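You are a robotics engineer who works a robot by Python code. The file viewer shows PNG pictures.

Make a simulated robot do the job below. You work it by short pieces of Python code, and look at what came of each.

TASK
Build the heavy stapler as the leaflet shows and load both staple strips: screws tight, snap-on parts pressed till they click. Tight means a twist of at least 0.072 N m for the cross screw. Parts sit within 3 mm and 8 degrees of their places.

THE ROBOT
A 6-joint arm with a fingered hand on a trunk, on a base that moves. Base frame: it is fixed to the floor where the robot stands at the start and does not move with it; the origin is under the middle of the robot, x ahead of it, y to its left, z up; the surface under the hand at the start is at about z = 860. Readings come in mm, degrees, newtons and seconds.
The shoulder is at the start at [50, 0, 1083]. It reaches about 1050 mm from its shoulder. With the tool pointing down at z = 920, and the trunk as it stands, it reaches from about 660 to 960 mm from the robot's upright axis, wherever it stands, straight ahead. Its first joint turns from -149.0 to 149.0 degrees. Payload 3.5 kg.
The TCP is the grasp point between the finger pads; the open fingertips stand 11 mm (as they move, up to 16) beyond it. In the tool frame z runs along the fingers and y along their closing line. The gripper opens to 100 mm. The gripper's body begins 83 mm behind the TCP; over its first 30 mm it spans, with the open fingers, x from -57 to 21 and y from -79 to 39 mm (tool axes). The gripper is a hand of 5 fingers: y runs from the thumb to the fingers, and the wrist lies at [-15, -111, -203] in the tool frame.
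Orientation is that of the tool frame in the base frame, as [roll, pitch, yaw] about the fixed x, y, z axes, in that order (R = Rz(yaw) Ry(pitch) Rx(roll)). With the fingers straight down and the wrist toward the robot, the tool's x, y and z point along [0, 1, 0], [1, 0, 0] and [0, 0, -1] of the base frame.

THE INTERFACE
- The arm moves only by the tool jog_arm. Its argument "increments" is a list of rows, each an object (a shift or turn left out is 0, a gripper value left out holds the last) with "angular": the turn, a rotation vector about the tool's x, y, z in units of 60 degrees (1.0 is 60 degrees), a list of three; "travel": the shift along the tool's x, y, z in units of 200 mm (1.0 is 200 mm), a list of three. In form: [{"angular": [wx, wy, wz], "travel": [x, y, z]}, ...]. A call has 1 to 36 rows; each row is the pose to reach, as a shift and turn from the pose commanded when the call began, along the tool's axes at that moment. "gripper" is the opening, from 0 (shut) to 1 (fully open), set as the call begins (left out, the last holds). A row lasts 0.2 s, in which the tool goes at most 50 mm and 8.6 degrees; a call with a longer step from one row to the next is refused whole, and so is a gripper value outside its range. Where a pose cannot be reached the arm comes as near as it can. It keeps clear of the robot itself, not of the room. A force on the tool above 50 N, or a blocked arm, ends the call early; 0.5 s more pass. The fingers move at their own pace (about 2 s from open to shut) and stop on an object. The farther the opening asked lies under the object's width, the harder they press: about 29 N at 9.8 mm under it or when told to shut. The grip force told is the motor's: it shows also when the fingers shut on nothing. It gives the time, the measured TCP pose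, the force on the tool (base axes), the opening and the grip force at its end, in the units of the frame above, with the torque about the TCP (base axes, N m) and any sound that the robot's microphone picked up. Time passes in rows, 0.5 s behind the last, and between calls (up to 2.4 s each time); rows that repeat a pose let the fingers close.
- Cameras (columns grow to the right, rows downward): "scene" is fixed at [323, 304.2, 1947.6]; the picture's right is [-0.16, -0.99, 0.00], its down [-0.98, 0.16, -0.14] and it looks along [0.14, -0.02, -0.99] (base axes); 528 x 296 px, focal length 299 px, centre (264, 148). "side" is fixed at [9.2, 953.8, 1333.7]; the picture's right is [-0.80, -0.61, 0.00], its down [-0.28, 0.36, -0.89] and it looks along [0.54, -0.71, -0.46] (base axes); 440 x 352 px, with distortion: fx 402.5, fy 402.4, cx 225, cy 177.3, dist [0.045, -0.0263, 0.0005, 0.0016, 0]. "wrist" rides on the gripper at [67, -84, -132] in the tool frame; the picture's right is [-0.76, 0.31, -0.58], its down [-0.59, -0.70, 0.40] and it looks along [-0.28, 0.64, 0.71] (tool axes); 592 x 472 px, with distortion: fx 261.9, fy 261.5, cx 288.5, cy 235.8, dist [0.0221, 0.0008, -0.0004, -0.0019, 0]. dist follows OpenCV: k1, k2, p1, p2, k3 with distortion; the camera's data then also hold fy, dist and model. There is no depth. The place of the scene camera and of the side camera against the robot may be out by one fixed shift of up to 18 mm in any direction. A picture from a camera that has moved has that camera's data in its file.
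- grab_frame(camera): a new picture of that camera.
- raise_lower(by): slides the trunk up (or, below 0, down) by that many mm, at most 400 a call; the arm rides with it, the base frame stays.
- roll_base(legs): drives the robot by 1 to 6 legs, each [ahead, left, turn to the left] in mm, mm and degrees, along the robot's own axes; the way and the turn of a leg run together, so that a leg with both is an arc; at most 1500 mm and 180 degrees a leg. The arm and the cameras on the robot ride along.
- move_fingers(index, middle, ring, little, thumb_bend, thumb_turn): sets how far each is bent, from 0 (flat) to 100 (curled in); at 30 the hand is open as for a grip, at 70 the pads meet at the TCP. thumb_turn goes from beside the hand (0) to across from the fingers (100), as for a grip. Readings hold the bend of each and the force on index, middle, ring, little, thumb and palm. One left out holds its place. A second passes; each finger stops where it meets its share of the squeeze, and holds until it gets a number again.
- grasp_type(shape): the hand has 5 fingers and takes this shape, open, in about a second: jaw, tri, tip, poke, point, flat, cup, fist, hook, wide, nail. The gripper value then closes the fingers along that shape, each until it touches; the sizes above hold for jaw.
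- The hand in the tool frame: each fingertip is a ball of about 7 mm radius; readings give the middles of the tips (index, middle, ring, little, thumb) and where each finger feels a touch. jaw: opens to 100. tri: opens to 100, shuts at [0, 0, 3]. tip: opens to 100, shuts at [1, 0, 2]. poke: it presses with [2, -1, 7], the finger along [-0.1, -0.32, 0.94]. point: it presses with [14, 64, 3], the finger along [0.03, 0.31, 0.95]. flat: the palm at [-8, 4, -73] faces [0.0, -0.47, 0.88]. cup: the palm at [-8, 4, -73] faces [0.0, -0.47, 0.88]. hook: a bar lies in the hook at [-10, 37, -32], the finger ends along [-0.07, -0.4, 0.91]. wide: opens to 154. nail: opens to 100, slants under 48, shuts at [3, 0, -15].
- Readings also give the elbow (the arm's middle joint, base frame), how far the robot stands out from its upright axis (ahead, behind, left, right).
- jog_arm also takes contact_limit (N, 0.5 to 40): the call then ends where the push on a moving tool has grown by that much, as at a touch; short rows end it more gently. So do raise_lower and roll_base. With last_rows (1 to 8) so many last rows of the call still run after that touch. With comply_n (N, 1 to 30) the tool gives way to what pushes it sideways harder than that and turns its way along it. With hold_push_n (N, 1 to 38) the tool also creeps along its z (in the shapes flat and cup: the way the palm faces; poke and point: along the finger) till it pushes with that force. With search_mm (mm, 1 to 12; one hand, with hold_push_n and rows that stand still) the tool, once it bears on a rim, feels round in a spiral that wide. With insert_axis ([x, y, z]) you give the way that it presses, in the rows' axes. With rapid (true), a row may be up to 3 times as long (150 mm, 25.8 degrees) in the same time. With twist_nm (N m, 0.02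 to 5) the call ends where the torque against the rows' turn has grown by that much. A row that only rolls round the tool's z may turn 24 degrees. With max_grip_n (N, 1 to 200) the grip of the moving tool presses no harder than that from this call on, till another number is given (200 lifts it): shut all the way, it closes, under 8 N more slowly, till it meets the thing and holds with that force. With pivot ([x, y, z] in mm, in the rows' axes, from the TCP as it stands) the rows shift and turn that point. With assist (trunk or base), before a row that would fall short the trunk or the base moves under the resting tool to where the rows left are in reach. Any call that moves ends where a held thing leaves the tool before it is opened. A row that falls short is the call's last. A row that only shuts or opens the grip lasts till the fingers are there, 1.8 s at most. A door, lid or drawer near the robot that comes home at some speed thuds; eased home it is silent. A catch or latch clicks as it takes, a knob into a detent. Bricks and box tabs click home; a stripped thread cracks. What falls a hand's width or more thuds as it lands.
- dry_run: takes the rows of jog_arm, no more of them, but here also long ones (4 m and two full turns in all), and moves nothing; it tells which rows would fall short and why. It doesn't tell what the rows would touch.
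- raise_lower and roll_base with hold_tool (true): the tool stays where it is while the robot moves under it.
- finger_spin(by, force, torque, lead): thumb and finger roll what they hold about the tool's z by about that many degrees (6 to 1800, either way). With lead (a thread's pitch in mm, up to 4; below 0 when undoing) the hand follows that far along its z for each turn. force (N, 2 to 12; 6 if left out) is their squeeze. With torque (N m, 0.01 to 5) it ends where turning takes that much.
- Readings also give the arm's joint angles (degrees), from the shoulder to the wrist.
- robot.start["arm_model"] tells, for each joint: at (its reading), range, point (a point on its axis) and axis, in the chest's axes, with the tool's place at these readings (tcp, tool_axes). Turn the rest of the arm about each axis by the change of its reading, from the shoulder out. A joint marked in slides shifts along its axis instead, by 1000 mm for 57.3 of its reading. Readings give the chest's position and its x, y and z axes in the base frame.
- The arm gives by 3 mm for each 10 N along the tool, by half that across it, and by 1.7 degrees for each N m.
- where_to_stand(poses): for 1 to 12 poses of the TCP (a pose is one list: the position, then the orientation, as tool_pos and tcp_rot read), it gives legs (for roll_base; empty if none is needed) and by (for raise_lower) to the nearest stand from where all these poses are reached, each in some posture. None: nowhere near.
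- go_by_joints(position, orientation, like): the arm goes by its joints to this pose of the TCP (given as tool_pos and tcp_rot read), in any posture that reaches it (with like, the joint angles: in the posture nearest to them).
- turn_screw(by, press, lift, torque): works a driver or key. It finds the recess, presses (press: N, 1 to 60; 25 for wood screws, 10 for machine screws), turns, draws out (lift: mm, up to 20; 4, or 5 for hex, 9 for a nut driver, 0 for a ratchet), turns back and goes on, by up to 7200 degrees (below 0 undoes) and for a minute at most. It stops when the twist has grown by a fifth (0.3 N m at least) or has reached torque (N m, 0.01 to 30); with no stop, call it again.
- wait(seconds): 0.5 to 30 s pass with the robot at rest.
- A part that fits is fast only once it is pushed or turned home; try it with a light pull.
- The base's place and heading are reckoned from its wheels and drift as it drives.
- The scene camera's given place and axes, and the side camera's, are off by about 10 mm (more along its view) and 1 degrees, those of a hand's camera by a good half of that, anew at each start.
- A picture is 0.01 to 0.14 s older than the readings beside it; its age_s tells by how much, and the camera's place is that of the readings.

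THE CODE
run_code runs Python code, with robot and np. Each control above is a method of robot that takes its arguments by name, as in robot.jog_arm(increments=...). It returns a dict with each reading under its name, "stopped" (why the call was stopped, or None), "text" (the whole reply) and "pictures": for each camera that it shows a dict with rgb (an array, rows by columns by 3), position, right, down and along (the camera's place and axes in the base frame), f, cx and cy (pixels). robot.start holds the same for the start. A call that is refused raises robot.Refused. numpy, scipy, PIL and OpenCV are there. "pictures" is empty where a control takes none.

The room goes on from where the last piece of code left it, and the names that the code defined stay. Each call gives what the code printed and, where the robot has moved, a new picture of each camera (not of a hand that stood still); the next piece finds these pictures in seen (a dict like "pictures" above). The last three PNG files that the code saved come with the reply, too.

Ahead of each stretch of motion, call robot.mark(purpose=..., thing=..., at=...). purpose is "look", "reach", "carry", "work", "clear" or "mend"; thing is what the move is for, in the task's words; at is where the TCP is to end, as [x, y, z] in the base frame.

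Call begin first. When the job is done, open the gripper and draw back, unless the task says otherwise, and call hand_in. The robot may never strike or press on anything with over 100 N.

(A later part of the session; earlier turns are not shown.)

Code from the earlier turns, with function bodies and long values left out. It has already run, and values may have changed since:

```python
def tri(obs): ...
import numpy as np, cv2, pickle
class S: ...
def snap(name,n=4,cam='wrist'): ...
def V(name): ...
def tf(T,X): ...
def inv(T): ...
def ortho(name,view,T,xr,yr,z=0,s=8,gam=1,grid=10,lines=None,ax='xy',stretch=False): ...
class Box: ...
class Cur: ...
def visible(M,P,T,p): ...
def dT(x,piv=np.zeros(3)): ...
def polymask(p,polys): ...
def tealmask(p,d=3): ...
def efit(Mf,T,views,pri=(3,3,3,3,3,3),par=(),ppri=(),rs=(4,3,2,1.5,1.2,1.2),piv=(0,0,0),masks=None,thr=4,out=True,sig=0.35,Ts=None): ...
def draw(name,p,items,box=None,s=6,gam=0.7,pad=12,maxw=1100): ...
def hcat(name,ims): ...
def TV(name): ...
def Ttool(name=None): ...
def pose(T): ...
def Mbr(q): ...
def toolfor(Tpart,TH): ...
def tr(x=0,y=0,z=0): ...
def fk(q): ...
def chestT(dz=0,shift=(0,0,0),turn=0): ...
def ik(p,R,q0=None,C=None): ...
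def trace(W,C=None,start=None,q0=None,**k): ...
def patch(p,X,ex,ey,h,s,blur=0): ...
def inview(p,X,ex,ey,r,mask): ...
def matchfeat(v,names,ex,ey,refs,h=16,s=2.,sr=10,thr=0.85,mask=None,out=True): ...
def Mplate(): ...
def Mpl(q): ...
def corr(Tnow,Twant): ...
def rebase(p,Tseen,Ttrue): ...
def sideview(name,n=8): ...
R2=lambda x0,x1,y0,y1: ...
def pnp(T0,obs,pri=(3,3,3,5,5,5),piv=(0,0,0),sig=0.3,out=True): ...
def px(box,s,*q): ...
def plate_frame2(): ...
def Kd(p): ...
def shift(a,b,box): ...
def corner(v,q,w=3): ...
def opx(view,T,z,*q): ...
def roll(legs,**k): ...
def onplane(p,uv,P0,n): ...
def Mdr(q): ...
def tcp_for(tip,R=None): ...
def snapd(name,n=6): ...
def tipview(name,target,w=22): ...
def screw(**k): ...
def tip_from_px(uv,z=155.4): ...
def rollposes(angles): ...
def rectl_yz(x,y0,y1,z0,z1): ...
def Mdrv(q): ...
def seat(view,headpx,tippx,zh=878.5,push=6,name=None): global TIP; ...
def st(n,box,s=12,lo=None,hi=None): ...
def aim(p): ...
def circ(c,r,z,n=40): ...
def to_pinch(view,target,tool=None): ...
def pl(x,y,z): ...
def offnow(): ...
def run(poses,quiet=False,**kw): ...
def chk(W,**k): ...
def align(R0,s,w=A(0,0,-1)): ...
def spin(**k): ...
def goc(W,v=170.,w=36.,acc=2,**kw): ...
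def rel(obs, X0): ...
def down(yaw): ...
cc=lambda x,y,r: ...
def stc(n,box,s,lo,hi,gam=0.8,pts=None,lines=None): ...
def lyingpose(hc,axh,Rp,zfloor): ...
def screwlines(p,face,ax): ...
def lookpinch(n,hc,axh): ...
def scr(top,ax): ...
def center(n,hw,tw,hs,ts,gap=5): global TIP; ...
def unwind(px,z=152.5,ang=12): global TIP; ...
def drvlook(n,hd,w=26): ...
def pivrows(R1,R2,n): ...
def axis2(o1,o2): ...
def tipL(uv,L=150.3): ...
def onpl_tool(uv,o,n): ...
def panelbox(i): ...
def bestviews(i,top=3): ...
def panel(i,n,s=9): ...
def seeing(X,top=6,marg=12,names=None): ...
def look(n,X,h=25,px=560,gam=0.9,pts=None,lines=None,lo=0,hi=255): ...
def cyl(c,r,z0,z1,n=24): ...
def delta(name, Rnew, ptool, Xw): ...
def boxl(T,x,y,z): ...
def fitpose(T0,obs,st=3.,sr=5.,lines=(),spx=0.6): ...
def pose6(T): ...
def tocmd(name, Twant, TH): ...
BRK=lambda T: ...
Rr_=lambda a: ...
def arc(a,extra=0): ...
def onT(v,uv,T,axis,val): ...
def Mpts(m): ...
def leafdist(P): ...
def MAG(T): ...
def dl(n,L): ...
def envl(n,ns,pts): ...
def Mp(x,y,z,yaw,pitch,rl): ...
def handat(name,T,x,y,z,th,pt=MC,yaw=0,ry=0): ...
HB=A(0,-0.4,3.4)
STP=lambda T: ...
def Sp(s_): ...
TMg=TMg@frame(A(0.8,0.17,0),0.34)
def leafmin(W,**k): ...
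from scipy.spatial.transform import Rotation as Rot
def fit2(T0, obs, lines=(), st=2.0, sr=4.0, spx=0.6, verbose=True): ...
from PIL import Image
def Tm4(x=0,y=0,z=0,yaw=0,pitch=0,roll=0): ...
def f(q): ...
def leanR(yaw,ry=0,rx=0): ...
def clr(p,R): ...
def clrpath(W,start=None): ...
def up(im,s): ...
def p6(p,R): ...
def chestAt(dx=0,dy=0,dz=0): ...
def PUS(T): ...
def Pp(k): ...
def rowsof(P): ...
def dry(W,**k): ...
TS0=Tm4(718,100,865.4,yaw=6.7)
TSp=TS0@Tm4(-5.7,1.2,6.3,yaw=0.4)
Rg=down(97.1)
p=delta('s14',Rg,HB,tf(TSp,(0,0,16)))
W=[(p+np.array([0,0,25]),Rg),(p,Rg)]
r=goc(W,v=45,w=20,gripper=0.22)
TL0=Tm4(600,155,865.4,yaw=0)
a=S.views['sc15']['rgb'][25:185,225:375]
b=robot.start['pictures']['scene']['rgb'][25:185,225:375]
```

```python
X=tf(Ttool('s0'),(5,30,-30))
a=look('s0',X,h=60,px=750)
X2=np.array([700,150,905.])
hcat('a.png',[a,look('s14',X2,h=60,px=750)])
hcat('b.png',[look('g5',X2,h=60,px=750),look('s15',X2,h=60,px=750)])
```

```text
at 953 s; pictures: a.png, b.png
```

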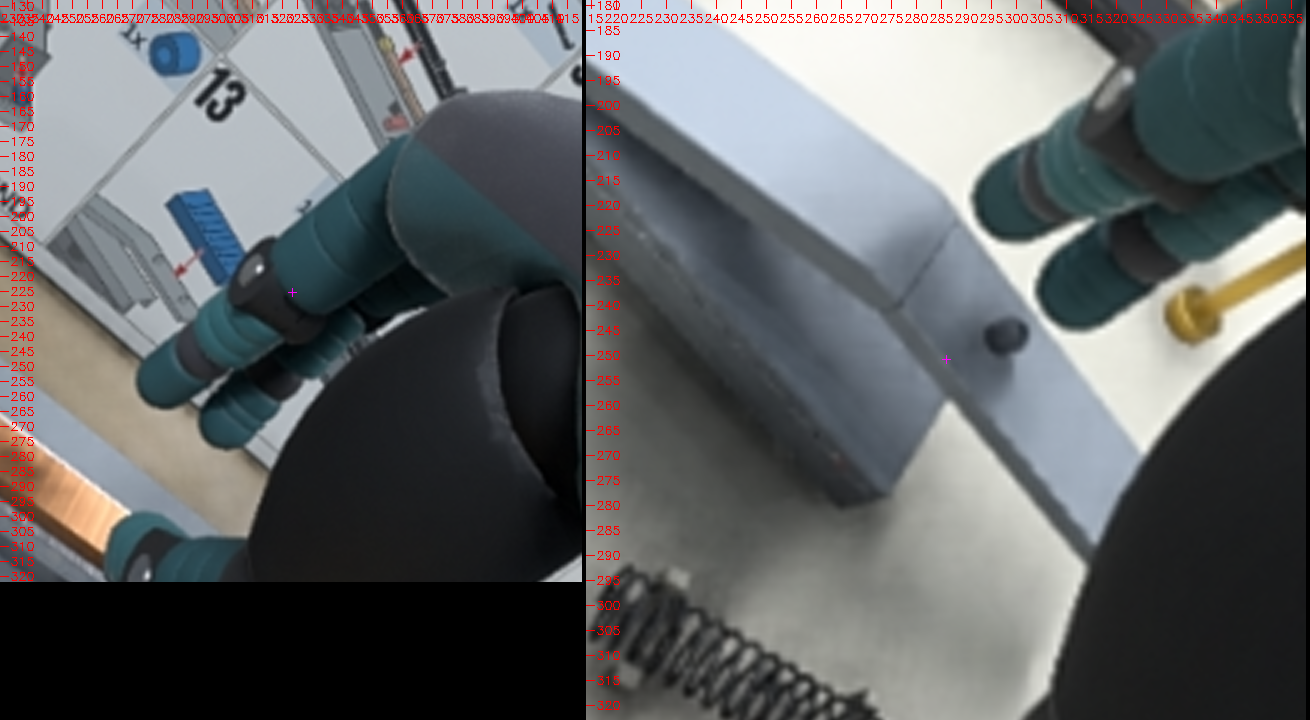

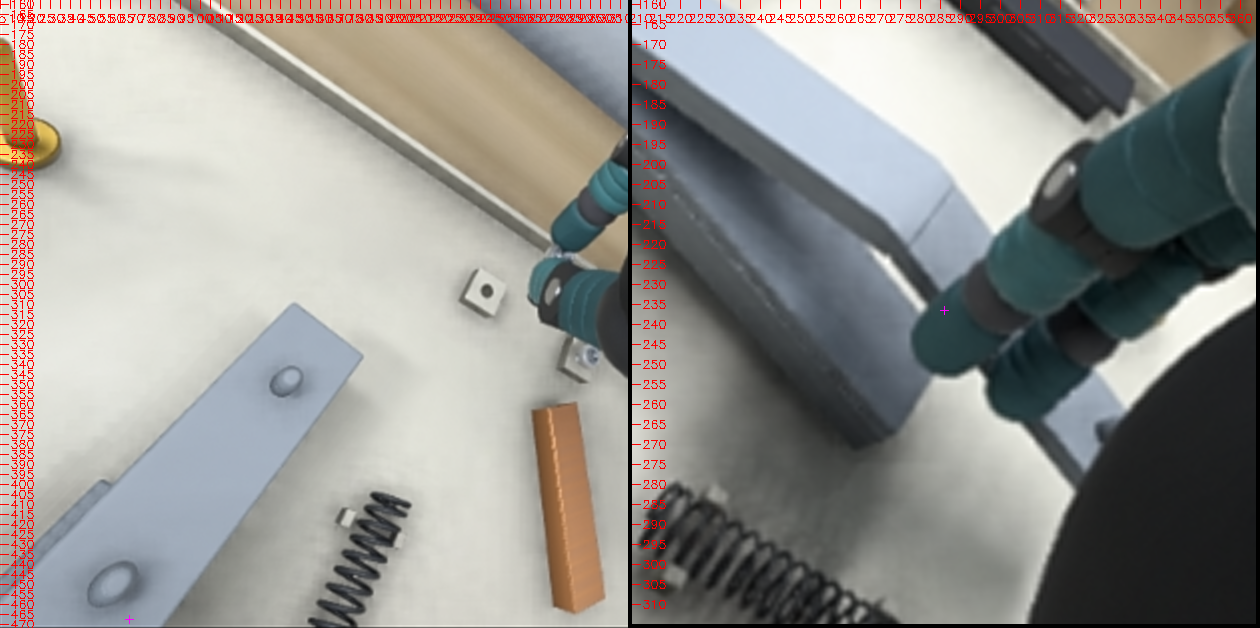

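```python
Tt0=Ttool('s0')
for nm,uv,x in [('tip',(281,254),8),('DIP',(293.5,246),9),('PIP',(319,224),12),('PIPnail',(310,217),18)]:
    print(nm,tf(inv(Tt0),onT('s0',uv,Tt0,0,x)) if True else 0, onT('s0',uv,Tt0,0,x))
try:
    print(tri([('s14',(276.5,240)),('s15',(277.5,220.5))]))
    print(tri([('s14',(288,222)),('s15',(288,205))]))
    print(tri([('s14',(298.7,245)),('g5',(57,452))]))
except Exception as e: print('E',e)
```

```text
Traceback (most recent call last):
  File "code395", line 3, in <module>
    print(nm,tf(inv(Tt0),onT('s0',uv,Tt0,0,x)) if True else 0, onT('s0',uv,Tt0,0,x))
                         ~~~^^^^^^^^^^^^^^^^^
  File "code302", line 2, in onT
    v=V(v) if isinstance(v,str) else v; Ti=inv(T); c=tf(Ti,np.array(v['position'],float)); d=ray(v,uv)@Ti[:3,:3].T; i='xyz'.index(axis)
                                                                                                                      ~~~~~~~~~~~^^^^^^
TypeError: index() argument 1 must be str, not int
at 953 s; pictures: none, as the robot has not moved
```

```python
for nm,uv,x in [('tip',(281,254),8),('DIP',(293.5,246),9),('PIP',(319,224),12),('PIPnail',(310,217),18)]:
    print(nm, onT('s0',uv,Tt0,'x',x))
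for o in ([('s14',(276.5,240)),('s15',(277.5,220.5))],[('s14',(288,222)),('s15',(288,205))],[('s14',(298.7,245)),('g5',(57,452))]):
    try: print(tri([(V(n),uv) for n,uv in o]))
    except Exception as e: print('E',e)
```

```text
tip [ 8.   21.51  7.56]
DIP [ 9.   19.84 -9.11]
PIP [ 12.    20.38 -36.88]
PIPnail [ 18.    22.01 -35.14]
(array([683.82, 135.83, 923.87]), [array([0.5, 0.1]), array([-0.5, -0.1])])
(array([684.6 , 162.02, 919.28]), [array([0.2, 0. ]), array([-0.2, -0. ])])
(array([703.65, 156.33, 914.  ]), [array([-0.2, -0.4]), array([ 1.4, -1. ])])
at 953 s; pictures: none, as the robot has not moved
```

```python
robot.mark(purpose='mend',thing='long spring',at=[712,101,876])
TSp1=TSp@Tm4(0.5,1.3,0)
p=delta('s15',Rg,HB,tf(TSp1,(0,-0.5,41))); print(p,S.cp)
from scipy.spatial.transform import Slerp
def lerp(p0,R0,p1,R1,ts):
    sl=Slerp([0,1],Rot.from_matrix([R0,R1])); return [(p0+(p1-p0)*t,sl(t).as_matrix()) for t in ts]
r=run(lerp(S.cp.copy(),S.cR.copy(),p,Rg,(0.3,0.6,0.9,1.0)),gripper=0.20)
print(r['fingertips'])
if r['stopped'] is None and r['grip_width']<28:
    robot.mark(purpose='reach',thing='long spring',at=[712,101,876])
    r=run([(p+np.array([0,0,-z]),Rg) for z in (5,10,15,20,25)],contact_limit=4)
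    snapd('s16'); print(r['fingertips'])
    ortho('o.png','s16',TSp,(-45,45),(-25,25),z=0,s=11,grid=5)
    print(pose6(inv(TSp)@Ttool('s16')))
```

```text
[708.32  99.   917.99] [708.4 103.6 918.7]
t 954.4 pos [711.9, 99.3, 918.2] rot [-179.7, 0.1, -173.2] F [-0.4, 0.3, 0.6] T [-0.06, 0.0, 0.02] w 19.1 gf 0.0 stop None
    joints allow a turn about the tool's z of: [230.0, -50.0] | stops so far: 1, the hardest at 53 N
    meas-cmd [3.58 0.3  0.21] [-0.29 -0.14 -0.3 ] q [2.4, 84.8, 0.0, 11.3, 36.1, -91.2, -100.5] chest z 1183.5
[[8.8, 14.8, 4.0], [-8.9, 14.4, 3.5], [-23.8, -16.9, -42.1], [-32.8, -16.3, -48.4], [-0.8, -17.2, 2.2]]
t 955.7 pos [712.6, 100.3, 892.1] rot [-179.7, 0.1, -173.1] F [-0.1, 0.1, 0.1] T [-0.01, 0.0, 0.03] w 18.7 gf 0.1 stop None
    joints allow a turn about the tool's z of: [230.0, -50.0] | stops so far: 1, the hardest at 53 N
    meas-cmd [ 4.28  1.3  -0.89] [-0.29 -0.14 -0.2 ] q [2.4, 82.6, 0.0, 11.5, 36.2, -89.4, -101.8] chest z 1183.5
[[8.9, 17.1, 4.5], [-9.3, 16.9, 3.0], [-24.1, -17.0, -41.0], [-32.8, -16.3, -48.4], [-0.1, -18.3, 2.8]]
[   1.29   -0.49   20.48 -179.64    0.11  179.76]
at 956 s; pictures: scene, wrist, side, o.png
```

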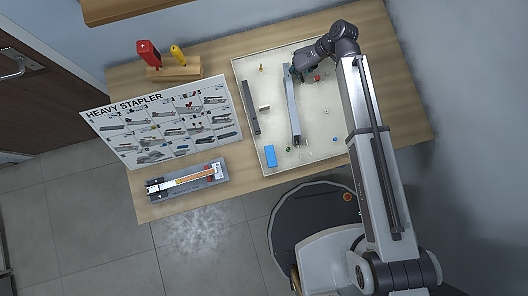

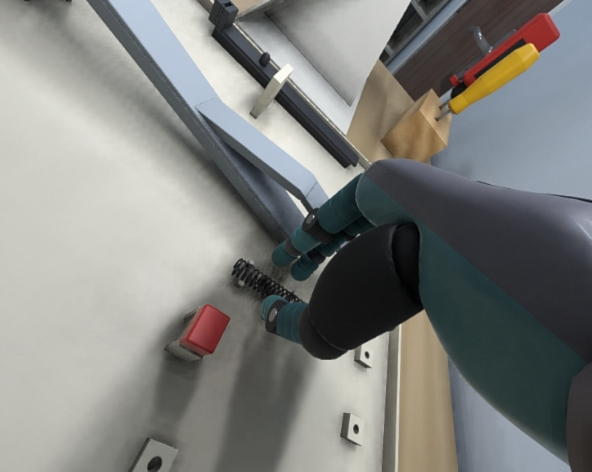

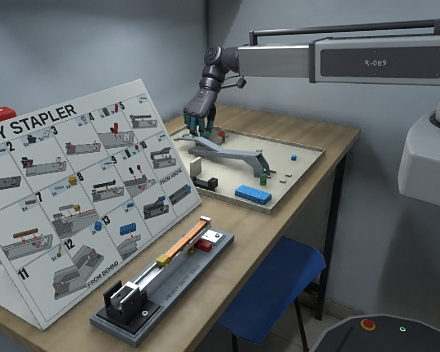

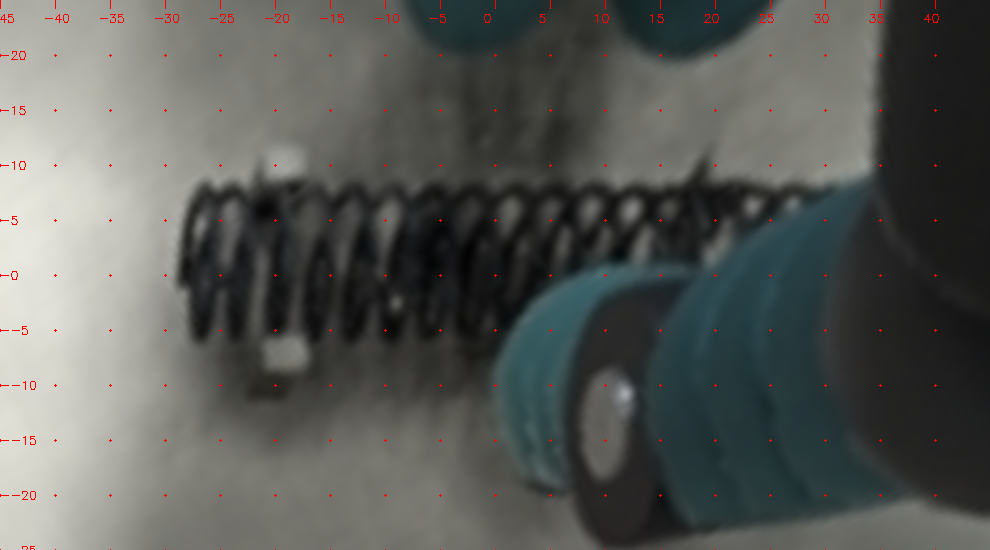

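```python
p=delta('s16',Rg,np.array([0,-0.4,0]),tf(TSp,(1.4,1.2,5.0))); print(p-S.cp)
p0=S.cp.copy()
r=run([(p0+(p-p0)*np.array([min(1,3*t),min(1,3*t),t]),Rg) for t in (0.3,0.55,0.72,0.84,0.93,1.0)],contact_limit=2.5)
snapd('s17'); print(r['fingertips'])
ortho('o.png','s17',TSp,(-45,45),(-25,25),z=0,s=11,grid=5)
print(pose6(inv(TSp)@Ttool('s17')))
```

```text
[ -0.15   2.08 -15.49]
t 956.9 pos [712.0, 101.6, 885.4] rot [-179.6, 0.1, -173.1] F [0.7, 0.5, 0.0] T [-0.02, 0.0, 0.0] w 18.7 gf 0.1 stop stopped in row 3: the force on the tool changed by as much as was asked; the commanded pose now lies on the row's line, as far along as the tool got
    joints allow a turn about the tool's z of: [230.0, -60.0] | stops so far: 1, the hardest at 53 N | stopped in row 3: the force on the tool changed by as much as was asked; the commanded pose now lies on the row's line, as far along as the tool got
    meas-cmd [ 3.   3.  -2.2] [-0.38 -0.15 -0.2 ] q [2.2, 82.0, 0.0, 11.5, 36.2, -88.8, -102.0] chest z 1183.5
[[8.9, 17.1, 4.5], [-9.3, 16.9, 3.0], [-24.1, -17.0, -41.0], [-32.8, -16.3, -48.4], [-0.1, -18.3, 2.8]]
[   0.9     0.96   13.57 -179.62    0.09  179.82]
at 957 s; pictures: scene, wrist, side, o.png
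```

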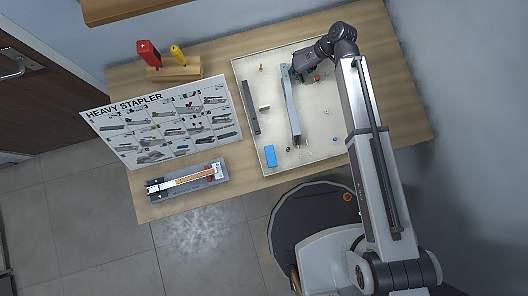

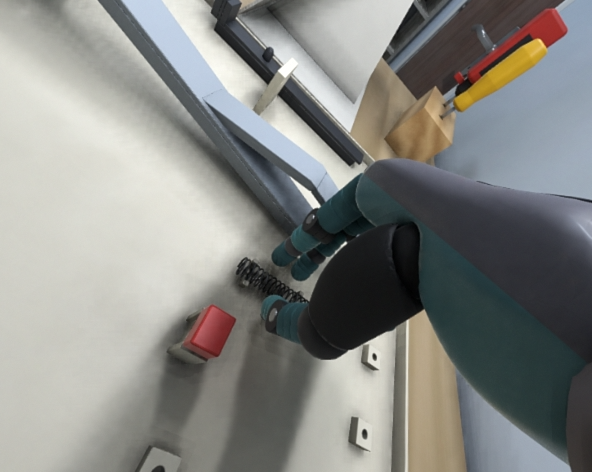

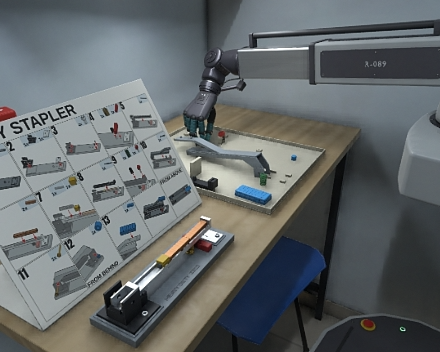

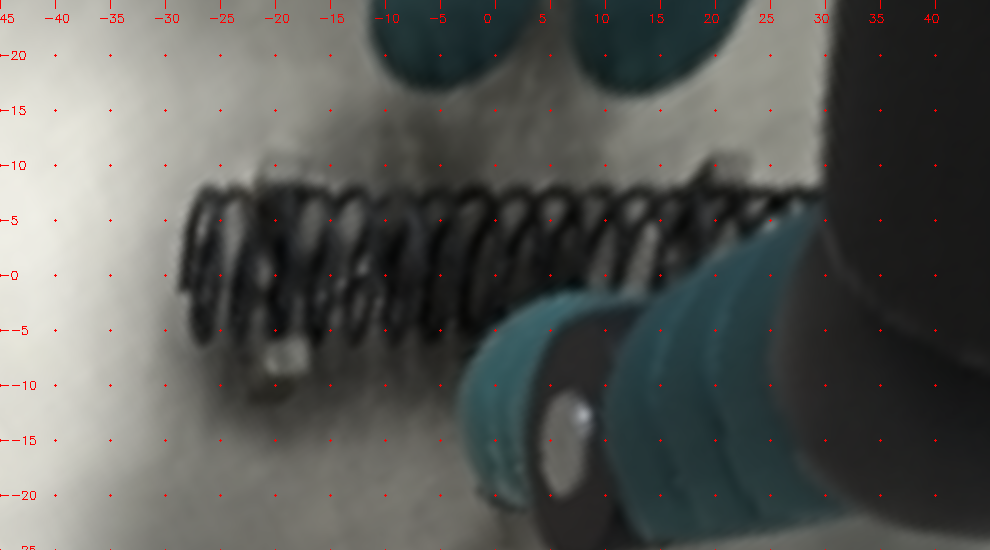

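```python
p0=S.cp.copy()
r=run([(p0+np.array([0,0,-z]),Rg) for z in (1.7,3.4,5.1,6.8,8.5)],contact_limit=3.0)
snapd('s18'); print(r['fingertips'])
ortho('o.png','s18',TSp,(-45,45),(-25,25),z=0,s=11,grid=5)
print(pose6(inv(TSp)@Ttool('s18')))
```

```text
t 959.0 pos [711.5, 101.1, 878.0] rot [-179.6, 0.1, -173.1] F [-0.5, 0.9, 0.8] T [-0.05, 0.0, 0.01] w 19.1 gf 0.0 stop stopped in row 5: the force on the tool changed by as much as was asked; the commanded pose now lies on the row's line, as far along as the tool got
    touch: [-, -, -, -, [2.8, -19.8, 12.3]] | joints allow a turn about the tool's z of: [240.0, -60.0] | stops so far: 1, the hardest at 53 N | stopped in row 5: the force on the tool changed by as much as was asked; the commanded pose now lies on the row's line, as far along as the tool got
    meas-cmd [ 3.   3.  -2.2] [-0.38 -0.15 -0.2 ] q [2.3, 81.4, 0.0, 11.6, 36.2, -88.3, -102.4] chest z 1183.5
[[8.9, 17.1, 4.5], [-9.3, 16.9, 3.0], [-24.1, -17.0, -41.0], [-32.8, -16.3, -48.4], [-0.1, -18.3, 2.8]]
[   0.58    0.61    6.18 -179.58    0.13  179.85]
at 959 s; pictures: scene, wrist, side, o.png
```

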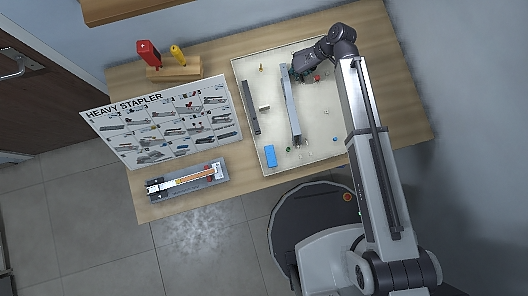

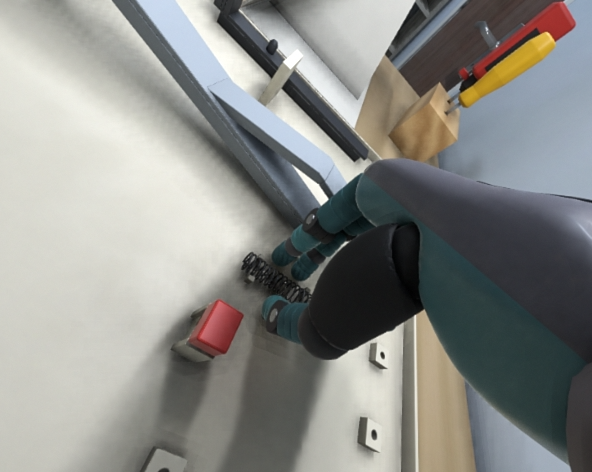

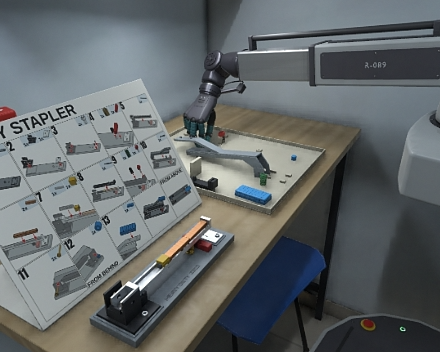

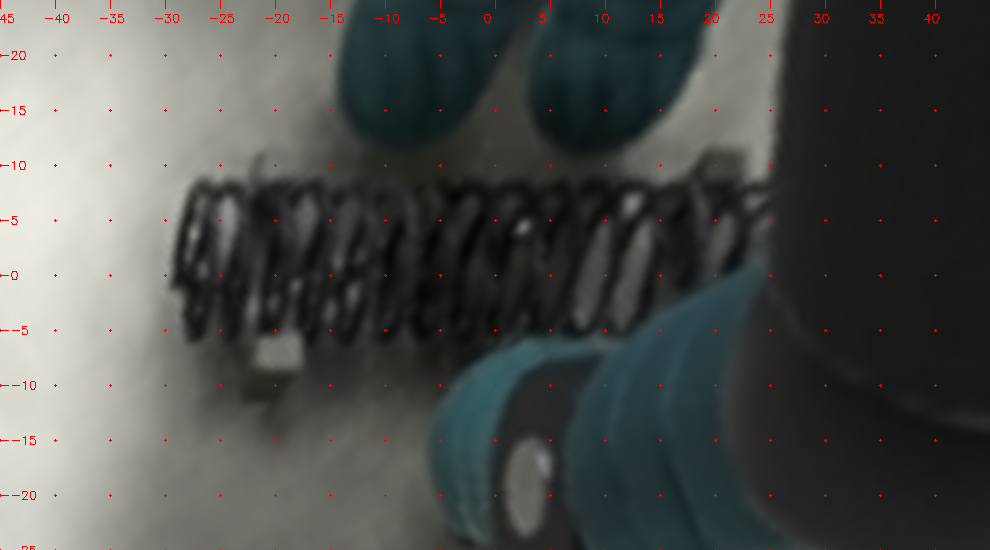

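```python
p0=S.cp.copy()+TSp[:3,1]*0.6
r=run([(p0,Rg)]*3,gripper=0.0,max_grip_n=7)
print(r['fingertips'],r['finger forces'])
snapd('s19')
if r['stopped'] is None and r['grip_width']>4:
    robot.mark(purpose='carry',thing='long spring',at=[384,630,918])
    r=run([(p0+np.array([0,0,z]),Rg) for z in (2,6,12,20,28)])
    snapd('s20'); print(r['fingertips'])
    X=tf(Ttool('s20'),(10,0,6))
    hcat('a.png',[look('s19',tf(Ttool('s19'),(10,0,6)),h=35,px=700,gam=0.6),look('s20',X,h=35,px=700,gam=0.6)])
```

```text
t 960.7 pos [711.9, 103.4, 877.5] rot [-179.6, 0.1, -173.1] F [-0.2, 1.3, 0.9] T [0.01, 0.01, -0.02] w 8.9 gf 7.0 stop None
    mean force: [-0.13, 0.27, 0.42] | touch: [[8.7, 5.2, 4.3], [-8.5, 5.7, 4.4], -, -, [-1.0, -7.0, 4.4]] | joints allow a turn about the tool's z of: [240.0, -60.0] | stops so far: 1, the hardest at 53 N
    meas-cmd [ 3.47  4.7  -2.7 ] [-0.38 -0.15 -0.2 ] q [2.2, 81.4, 0.0, 11.6, 36.2, -88.3, -102.4] chest z 1183.5
[[9.9, 10.5, 2.5], [-9.4, 10.5, 4.4], [-22.7, -19.1, -48.9], [-31.1, -17.3, -58.5], [-0.2, -13.1, 1.8]] [3.4, 2.6, 0.0, 0.0, 5.4, 0.0]
t 962.2 pos [711.8, 102.7, 905.1] rot [-179.6, 0.1, -173.1] F [0.8, 0.4, -0.1] T [0.02, 0.0, -0.02] w 8.8 gf 7.0 stop None
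    touch: [[7.7, 4.6, 5.0], [-9.3, 4.7, 4.1], -, -, [-0.3, -6.8, 3.6]] | joints allow a turn about the tool's z of: [230.0, -50.0] | stops so far: 1, the hardest at 53 N
    meas-cmd [ 3.37  4.   -3.1 ] [-0.38 -0.15 -0.2 ] q [2.2, 83.7, 0.0, 11.3, 36.2, -90.2, -101.0] chest z 1183.5
[[9.9, 10.5, 2.5], [-9.4, 10.5, 4.4], [-22.4, -20.5, -53.4], [-32.2, -17.0, -62.1], [-0.2, -13.1, 1.8]]
at 962 s; pictures: scene, wrist, side, a.png
```

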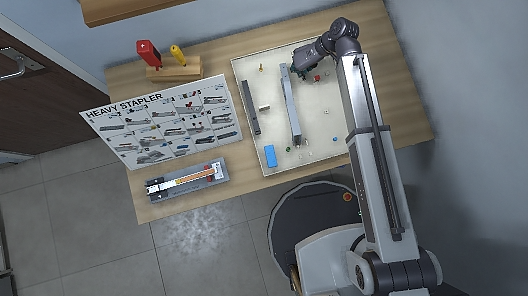

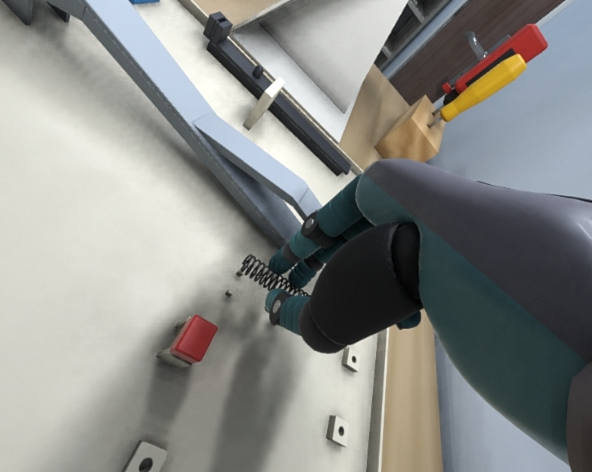

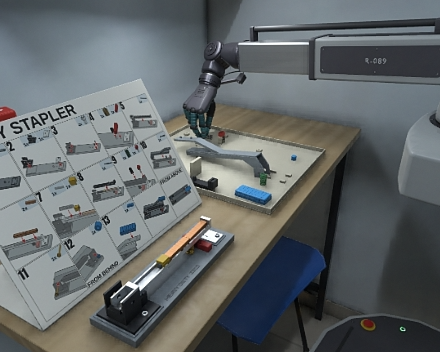

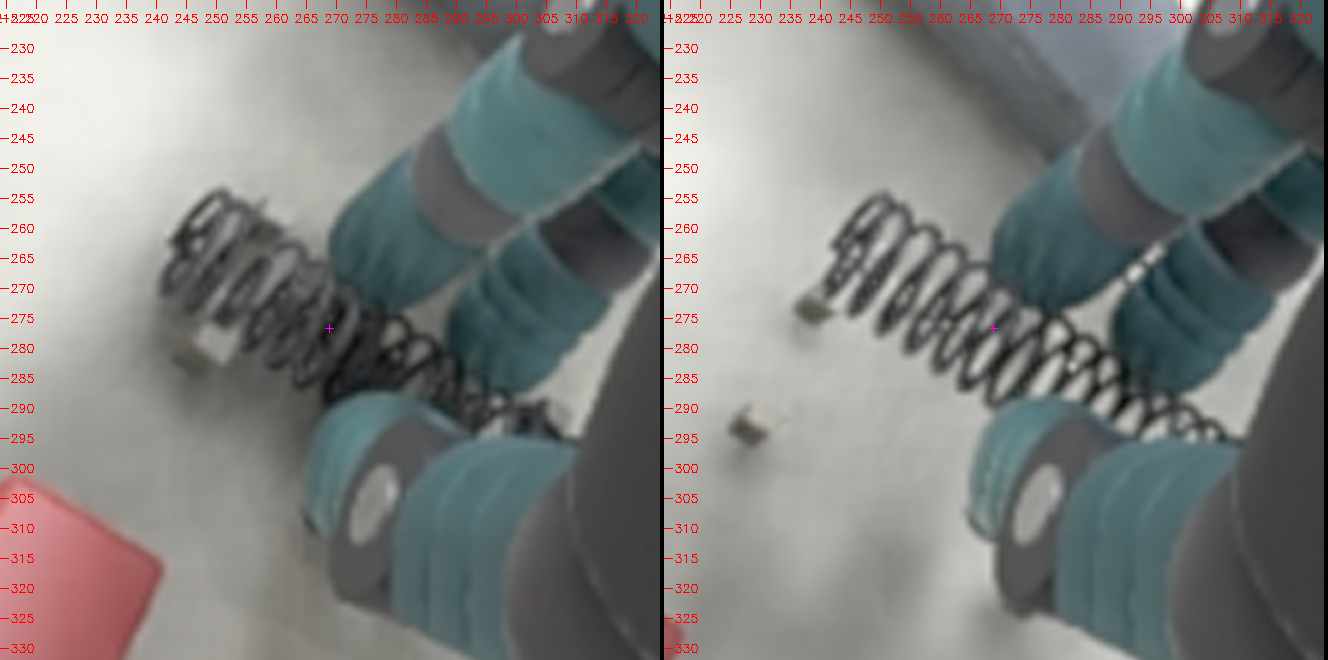

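```python
THL=np.eye(4); THL[:3,:3]=np.diag([-1,1,-1.]); THL[:3,3]=(0,-1,5.6)
ortho('o.png','s20',Ttool('s20')@THL,(-40,40),(-20,20),z=0,s=12,grid=5,gam=0.7)
Tw=TMg@Tm4(56,-0.5,36,yaw=0.45)
p,R=tocmd('s20',Tw,THL); print(p)
W=[(S.cp+np.array([0,0,35]),S.cR),(np.array([670,120,965]),leanR(96,-3)),(np.array([560,220,972]),leanR(94,-5)),(np.array([485,320,975]),leanR(95,2)),(np.array([448,440,975]),leanR(78,6)),(np.array([405,555,972]),leanR(35,0)),(p,R)]
print(dry(W),clrpath(W))
```

```text
[380.85 625.5  942.89]
every row is in reach
fingertips at the last pose, as now bent (base frame): [[393.0, 641.0, 931.0], [397.0, 623.0, 930.0], [369.0, 604.0, 988.0], [373.0, 596.0, 996.0], [372.0, 628.0, 932.0]] {'dmin': np.int64(490), 'dmax': np.int64(676), 'wrist': np.int64(195), 'cam': np.int64(215), 'hand': np.int64(45), 'icam': 12, 'n': 26}
at 962 s; pictures: scene, wrist, side, o.png
```

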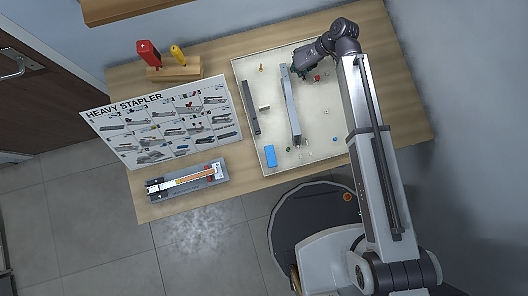

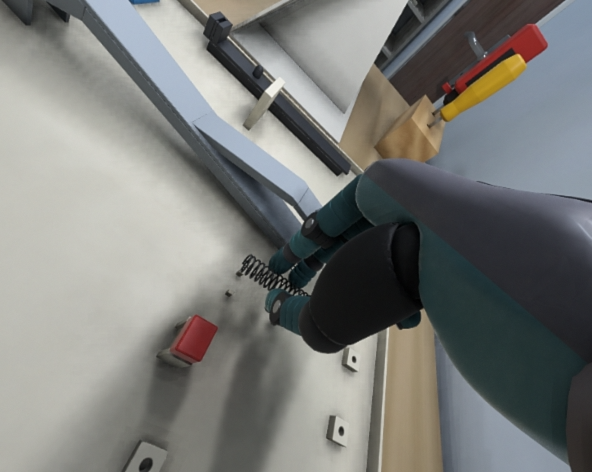

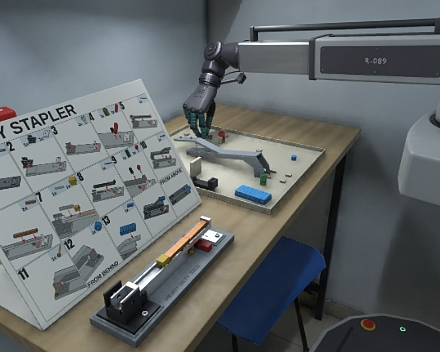

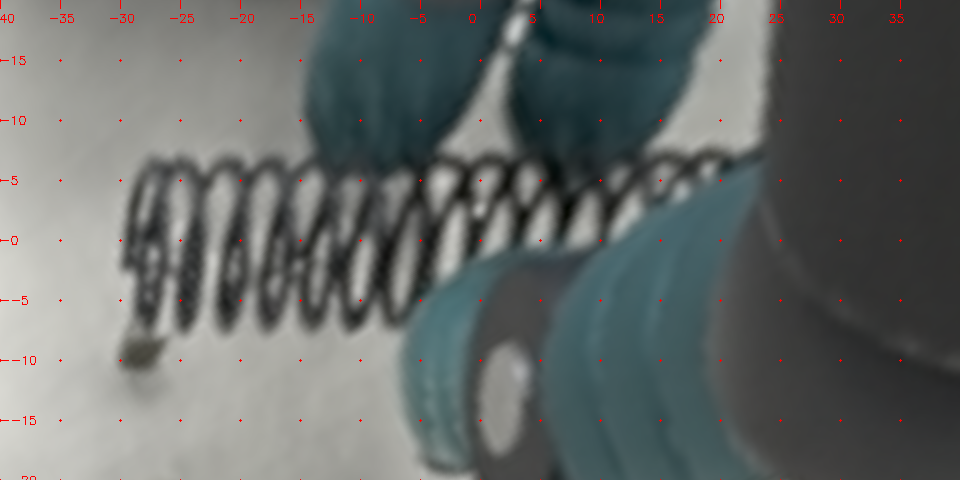

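```python
THL=THL@Tm4(0.4,-0.1,0,yaw=0.7)
p,R=tocmd('s20',Tw,THL); W[-1]=(p,R)
r=goc(W,v=180,w=38)
snapd('s21')
T2=Ttool('s21')@THL; print(pose6(inv(TMg)@T2))
ortho('o.png','s21',TMg,(0,110),(-25,25),z=19.9,s=10,grid=5)
ortho('o2.png','s21',T2,(-40,40),(-20,20),z=0,s=12,grid=5,gam=0.7)
```

```text
t 967.7 pos [384.8, 629.4, 933.7] rot [-179.8, -0.1, 98.1] F [-0.6, -0.1, -0.2] T [0.0, -0.02, 0.0] w 7.2 gf 6.9 stop None
    touch: [[8.2, 5.4, 5.7], [-9.4, 4.4, 4.6], -, -, [-0.3, -7.9, 4.8]] | joints allow a turn about the tool's z of: [80.0, -190.0] | stops so far: 1, the hardest at 53 N
    meas-cmd [ 3.9   3.51 -9.19] [-0.52 -0.43  0.08] q [-69.7, 85.8, 0.0, 7.9, -34.1, -70.0, 69.4] chest z 1183.2
[56.08  0.49 30.03  0.2  -0.18  0.66]
at 968 s; pictures: scene, wrist, side, o.png, o2.png
```

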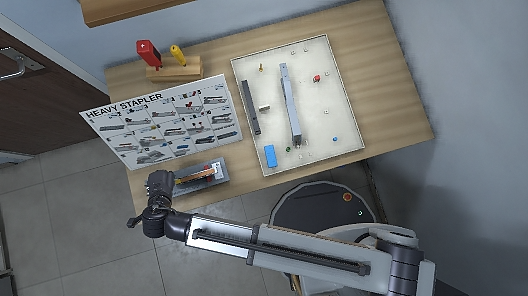

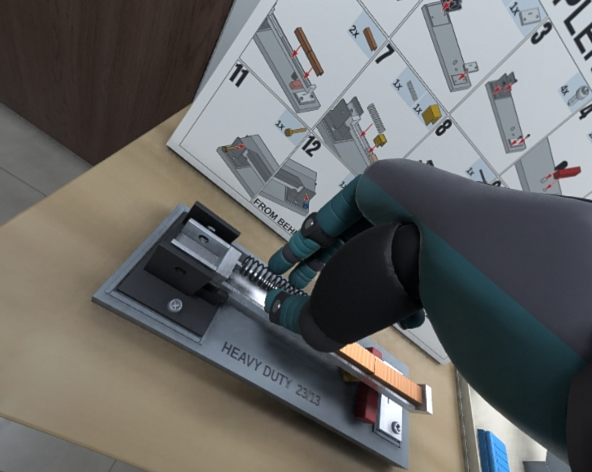

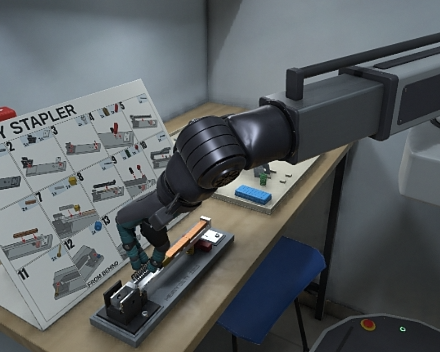

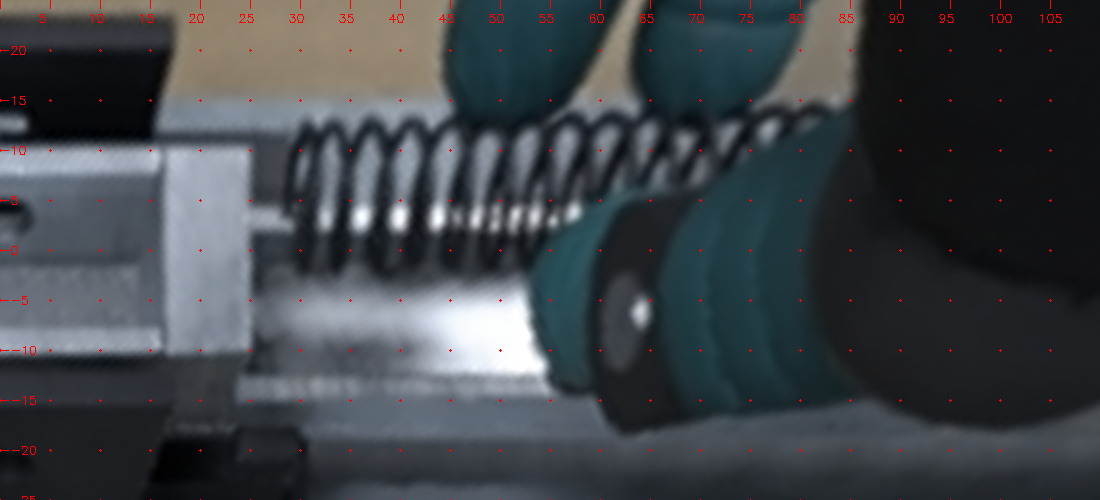

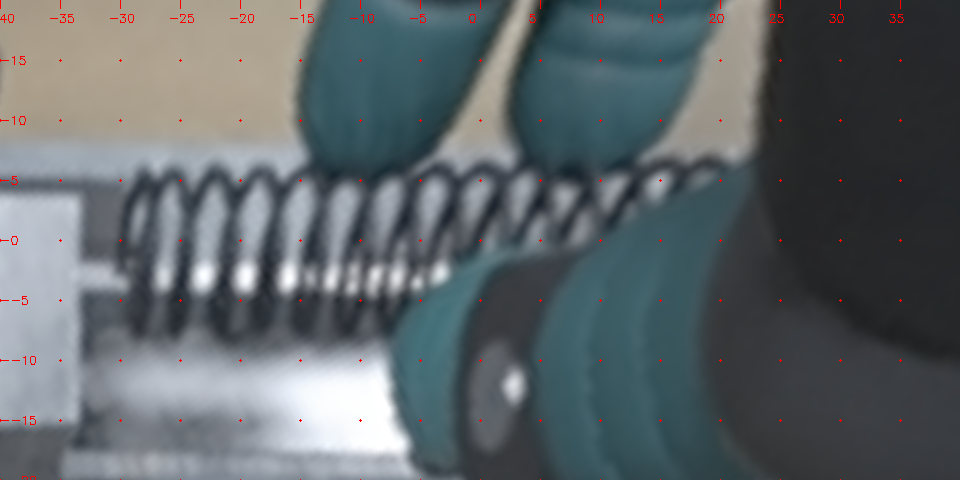

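```python
THL=THL@Tm4(0,-0.5,-0.5,yaw=0.5)
Tw=TMg@Tm4(54.9,0.1,26.5,yaw=0.45)
p,R=tocmd('s21',Tw,THL); print(p-S.cp)
P=[(S.cp+(p-S.cp)*np.array([1,1,0.5]),R),(p,R)]+[(p+np.array([0,0,-z]),R) for z in (1.3,2.6)]
r=run(P,contact_limit=2.0)
snapd('s22')
T2=Ttool('s22')@THL; print(pose6(inv(TMg)@T2))
ortho('o.png','s22',TMg,(10,60),(-20,20),z=19.9,s=20,grid=5,gam=0.7)
```

```text
[-0.05  1.17 -3.02]
t 969.4 pos [384.5, 631.0, 927.7] rot [-179.4, -0.2, 97.6] F [-0.6, -0.6, 0.3] T [0.02, 0.0, -0.01] w 7.2 gf 7.2 stop None
    touch: [[9.3, 5.4, 4.8], [-9.1, 4.5, 5.5], -, -, [-0.6, -7.8, 5.0]] | joints allow a turn about the tool's z of: [80.0, -190.0] | stops so far: 1, the hardest at 53 N
    meas-cmd [ 3.65  3.94 -9.57] [-0.62 -0.24  0.29] q [-69.6, 85.4, 0.0, 8.1, -33.8, -69.9, 69.8] chest z 1183.2
[54.65 -0.02 23.65 -0.18 -0.07  0.7 ]
at 969 s; pictures: scene, wrist, side, o.png
```

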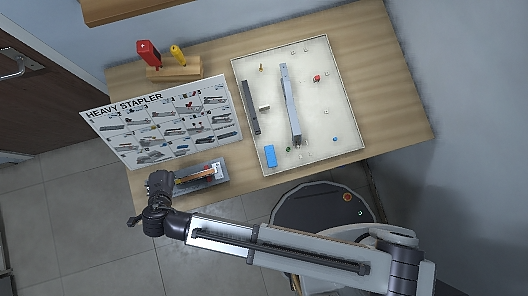

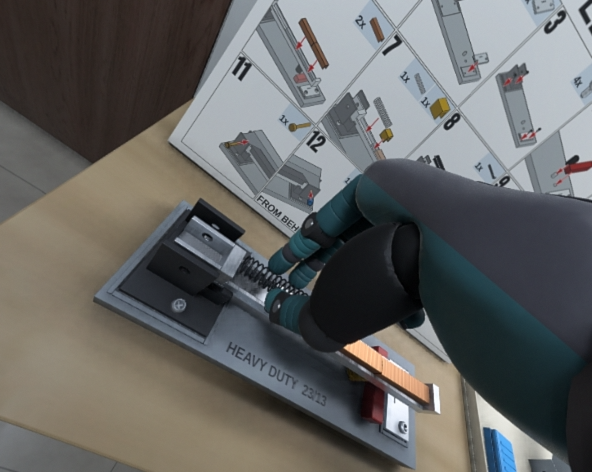

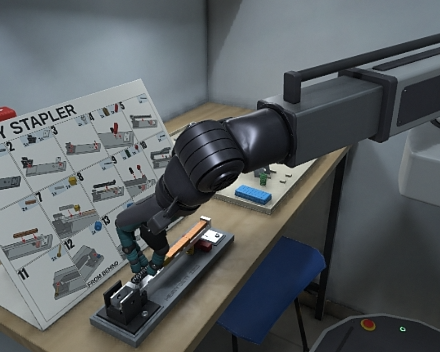

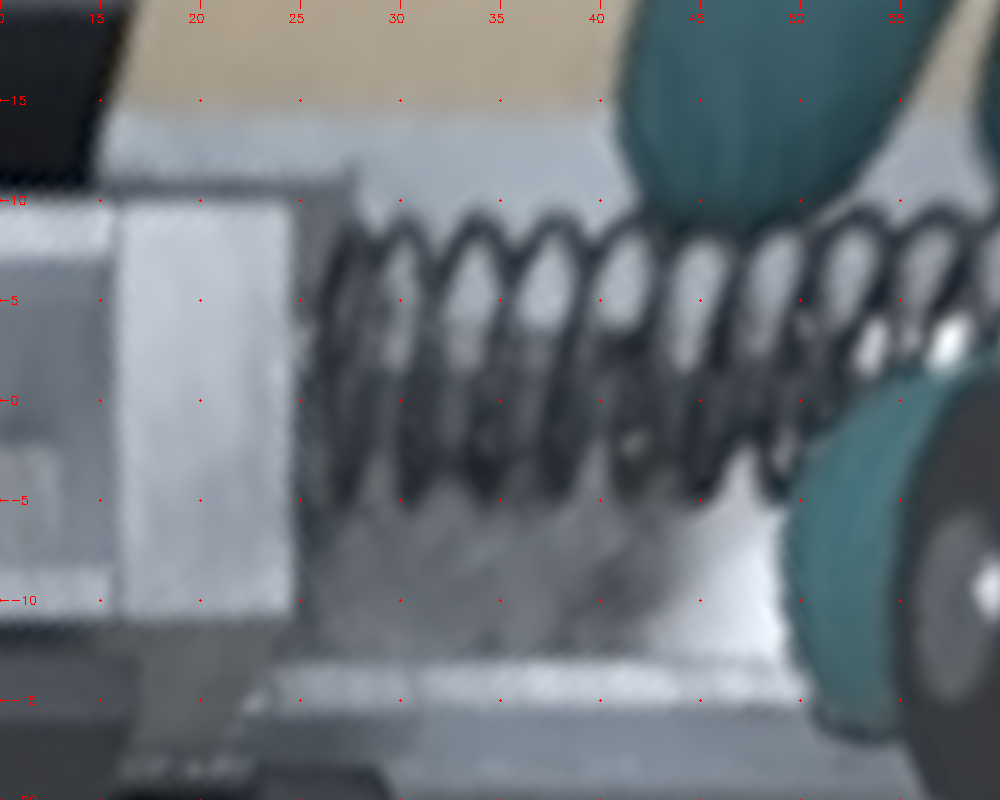

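```python
p0=S.cp.copy(); R0=S.cR.copy()
r=run([(p0+np.array([0,0,-1.2*i]),R0) for i in range(1,8)],contact_limit=1.8)
snapd('s23')
T2=Ttool('s23')@THL; print(pose6(inv(TMg)@T2))
ortho('o.png','s23',TMg,(10,90),(-20,20),z=15,s=13,grid=5,gam=0.7)
```

```text
t 971.2 pos [384.4, 630.8, 919.0] rot [-179.4, -0.2, 97.6] F [-0.2, -0.1, 0.3] T [-0.01, 0.03, 0.02] w 11.5 gf 6.9 stop None
    touch: [[9.1, 4.6, 5.1], [-8.9, 5.7, 5.3], -, -, [-1.3, -7.2, 4.2]] | joints allow a turn about the tool's z of: [80.0, -190.0] | stops so far: 1, the hardest at 53 N
    meas-cmd [ 3.55  3.74 -9.87] [-0.62 -0.24  0.29] q [-69.6, 84.6, 0.0, 8.1, -34.0, -69.2, 70.3] chest z 1183.2
[55.03 -0.08 14.93 -0.23 -0.09  0.66]
at 971 s; pictures: scene, wrist, side, o.png
```

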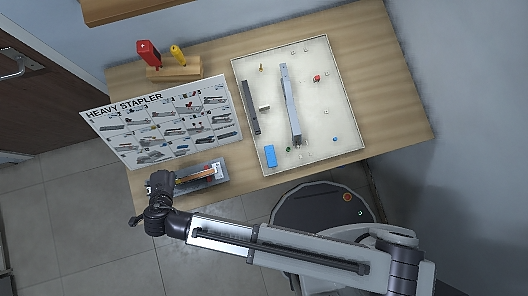

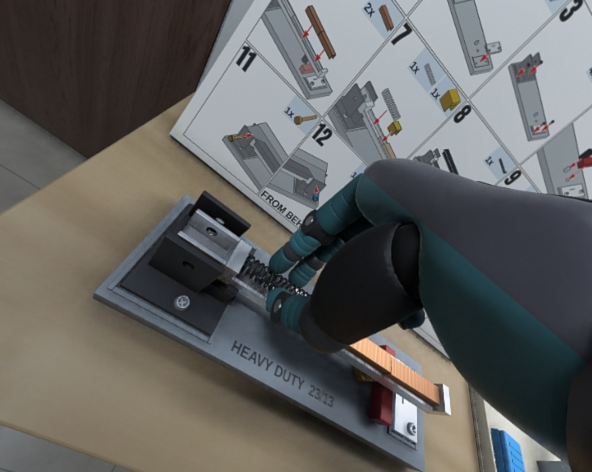

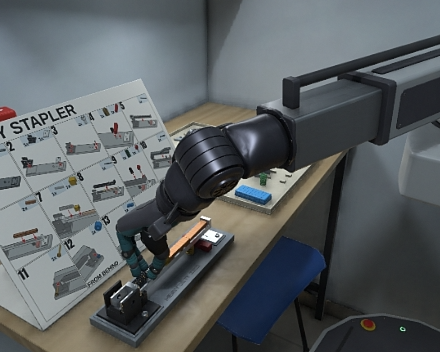

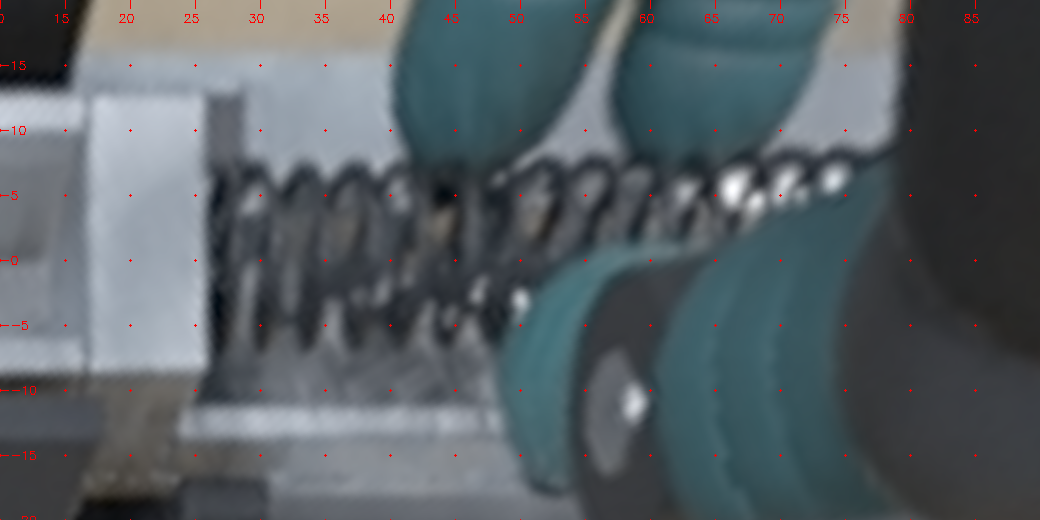

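```python
p0=S.cp.copy(); R0=S.cR.copy()
robot.mark(purpose='clear',thing='long spring',at=[384,631,960])
r=run([(p0,R0)],gripper=0.24)
if r['stopped'] is None:
    r=goc([(p0+np.array([0,0,42]),R0)],v=90)
snapd('s24')
ortho('o.png','s24',TMg,(-20,130),(-25,25),z=12,s=8)
snap('sd24',6,'side')
Image.fromarray(up(S.views['sd24']['rgb'][205:345,85:245],6)).save('a.png')
```

```text
t 972.7 pos [384.4, 630.8, 919.0] rot [-179.4, -0.2, 97.6] F [0.6, -0.4, 0.7] T [-0.01, -0.01, 0.03] w 26.0 gf 0.0 stop None
    mean force: [0.16, 0.13, 0.01] | joints allow a turn about the tool's z of: [80.0, -190.0] | stops so far: 1, the hardest at 53 N
    meas-cmd [ 3.55  3.74 -9.87] [-0.62 -0.24  0.29] q [-69.6, 84.6, 0.0, 8.1, -33.9, -69.2, 70.3] chest z 1183.2
t 974.1 pos [384.1, 630.3, 961.0] rot [-179.4, -0.2, 97.6] F [-0.3, -0.1, 0.7] T [-0.01, 0.02, 0.03] w 26.6 gf 0.1 stop None
    joints allow a turn about the tool's z of: [70.0, -180.0] | stops so far: 1, the hardest at 53 N
    meas-cmd [ 3.25  3.24 -9.87] [-0.62 -0.24  0.29] q [-69.6, 88.4, 0.0, 8.0, -33.2, -72.5, 68.1] chest z 1183.2
at 974 s; pictures: scene, wrist, side, o.png, a.png
```

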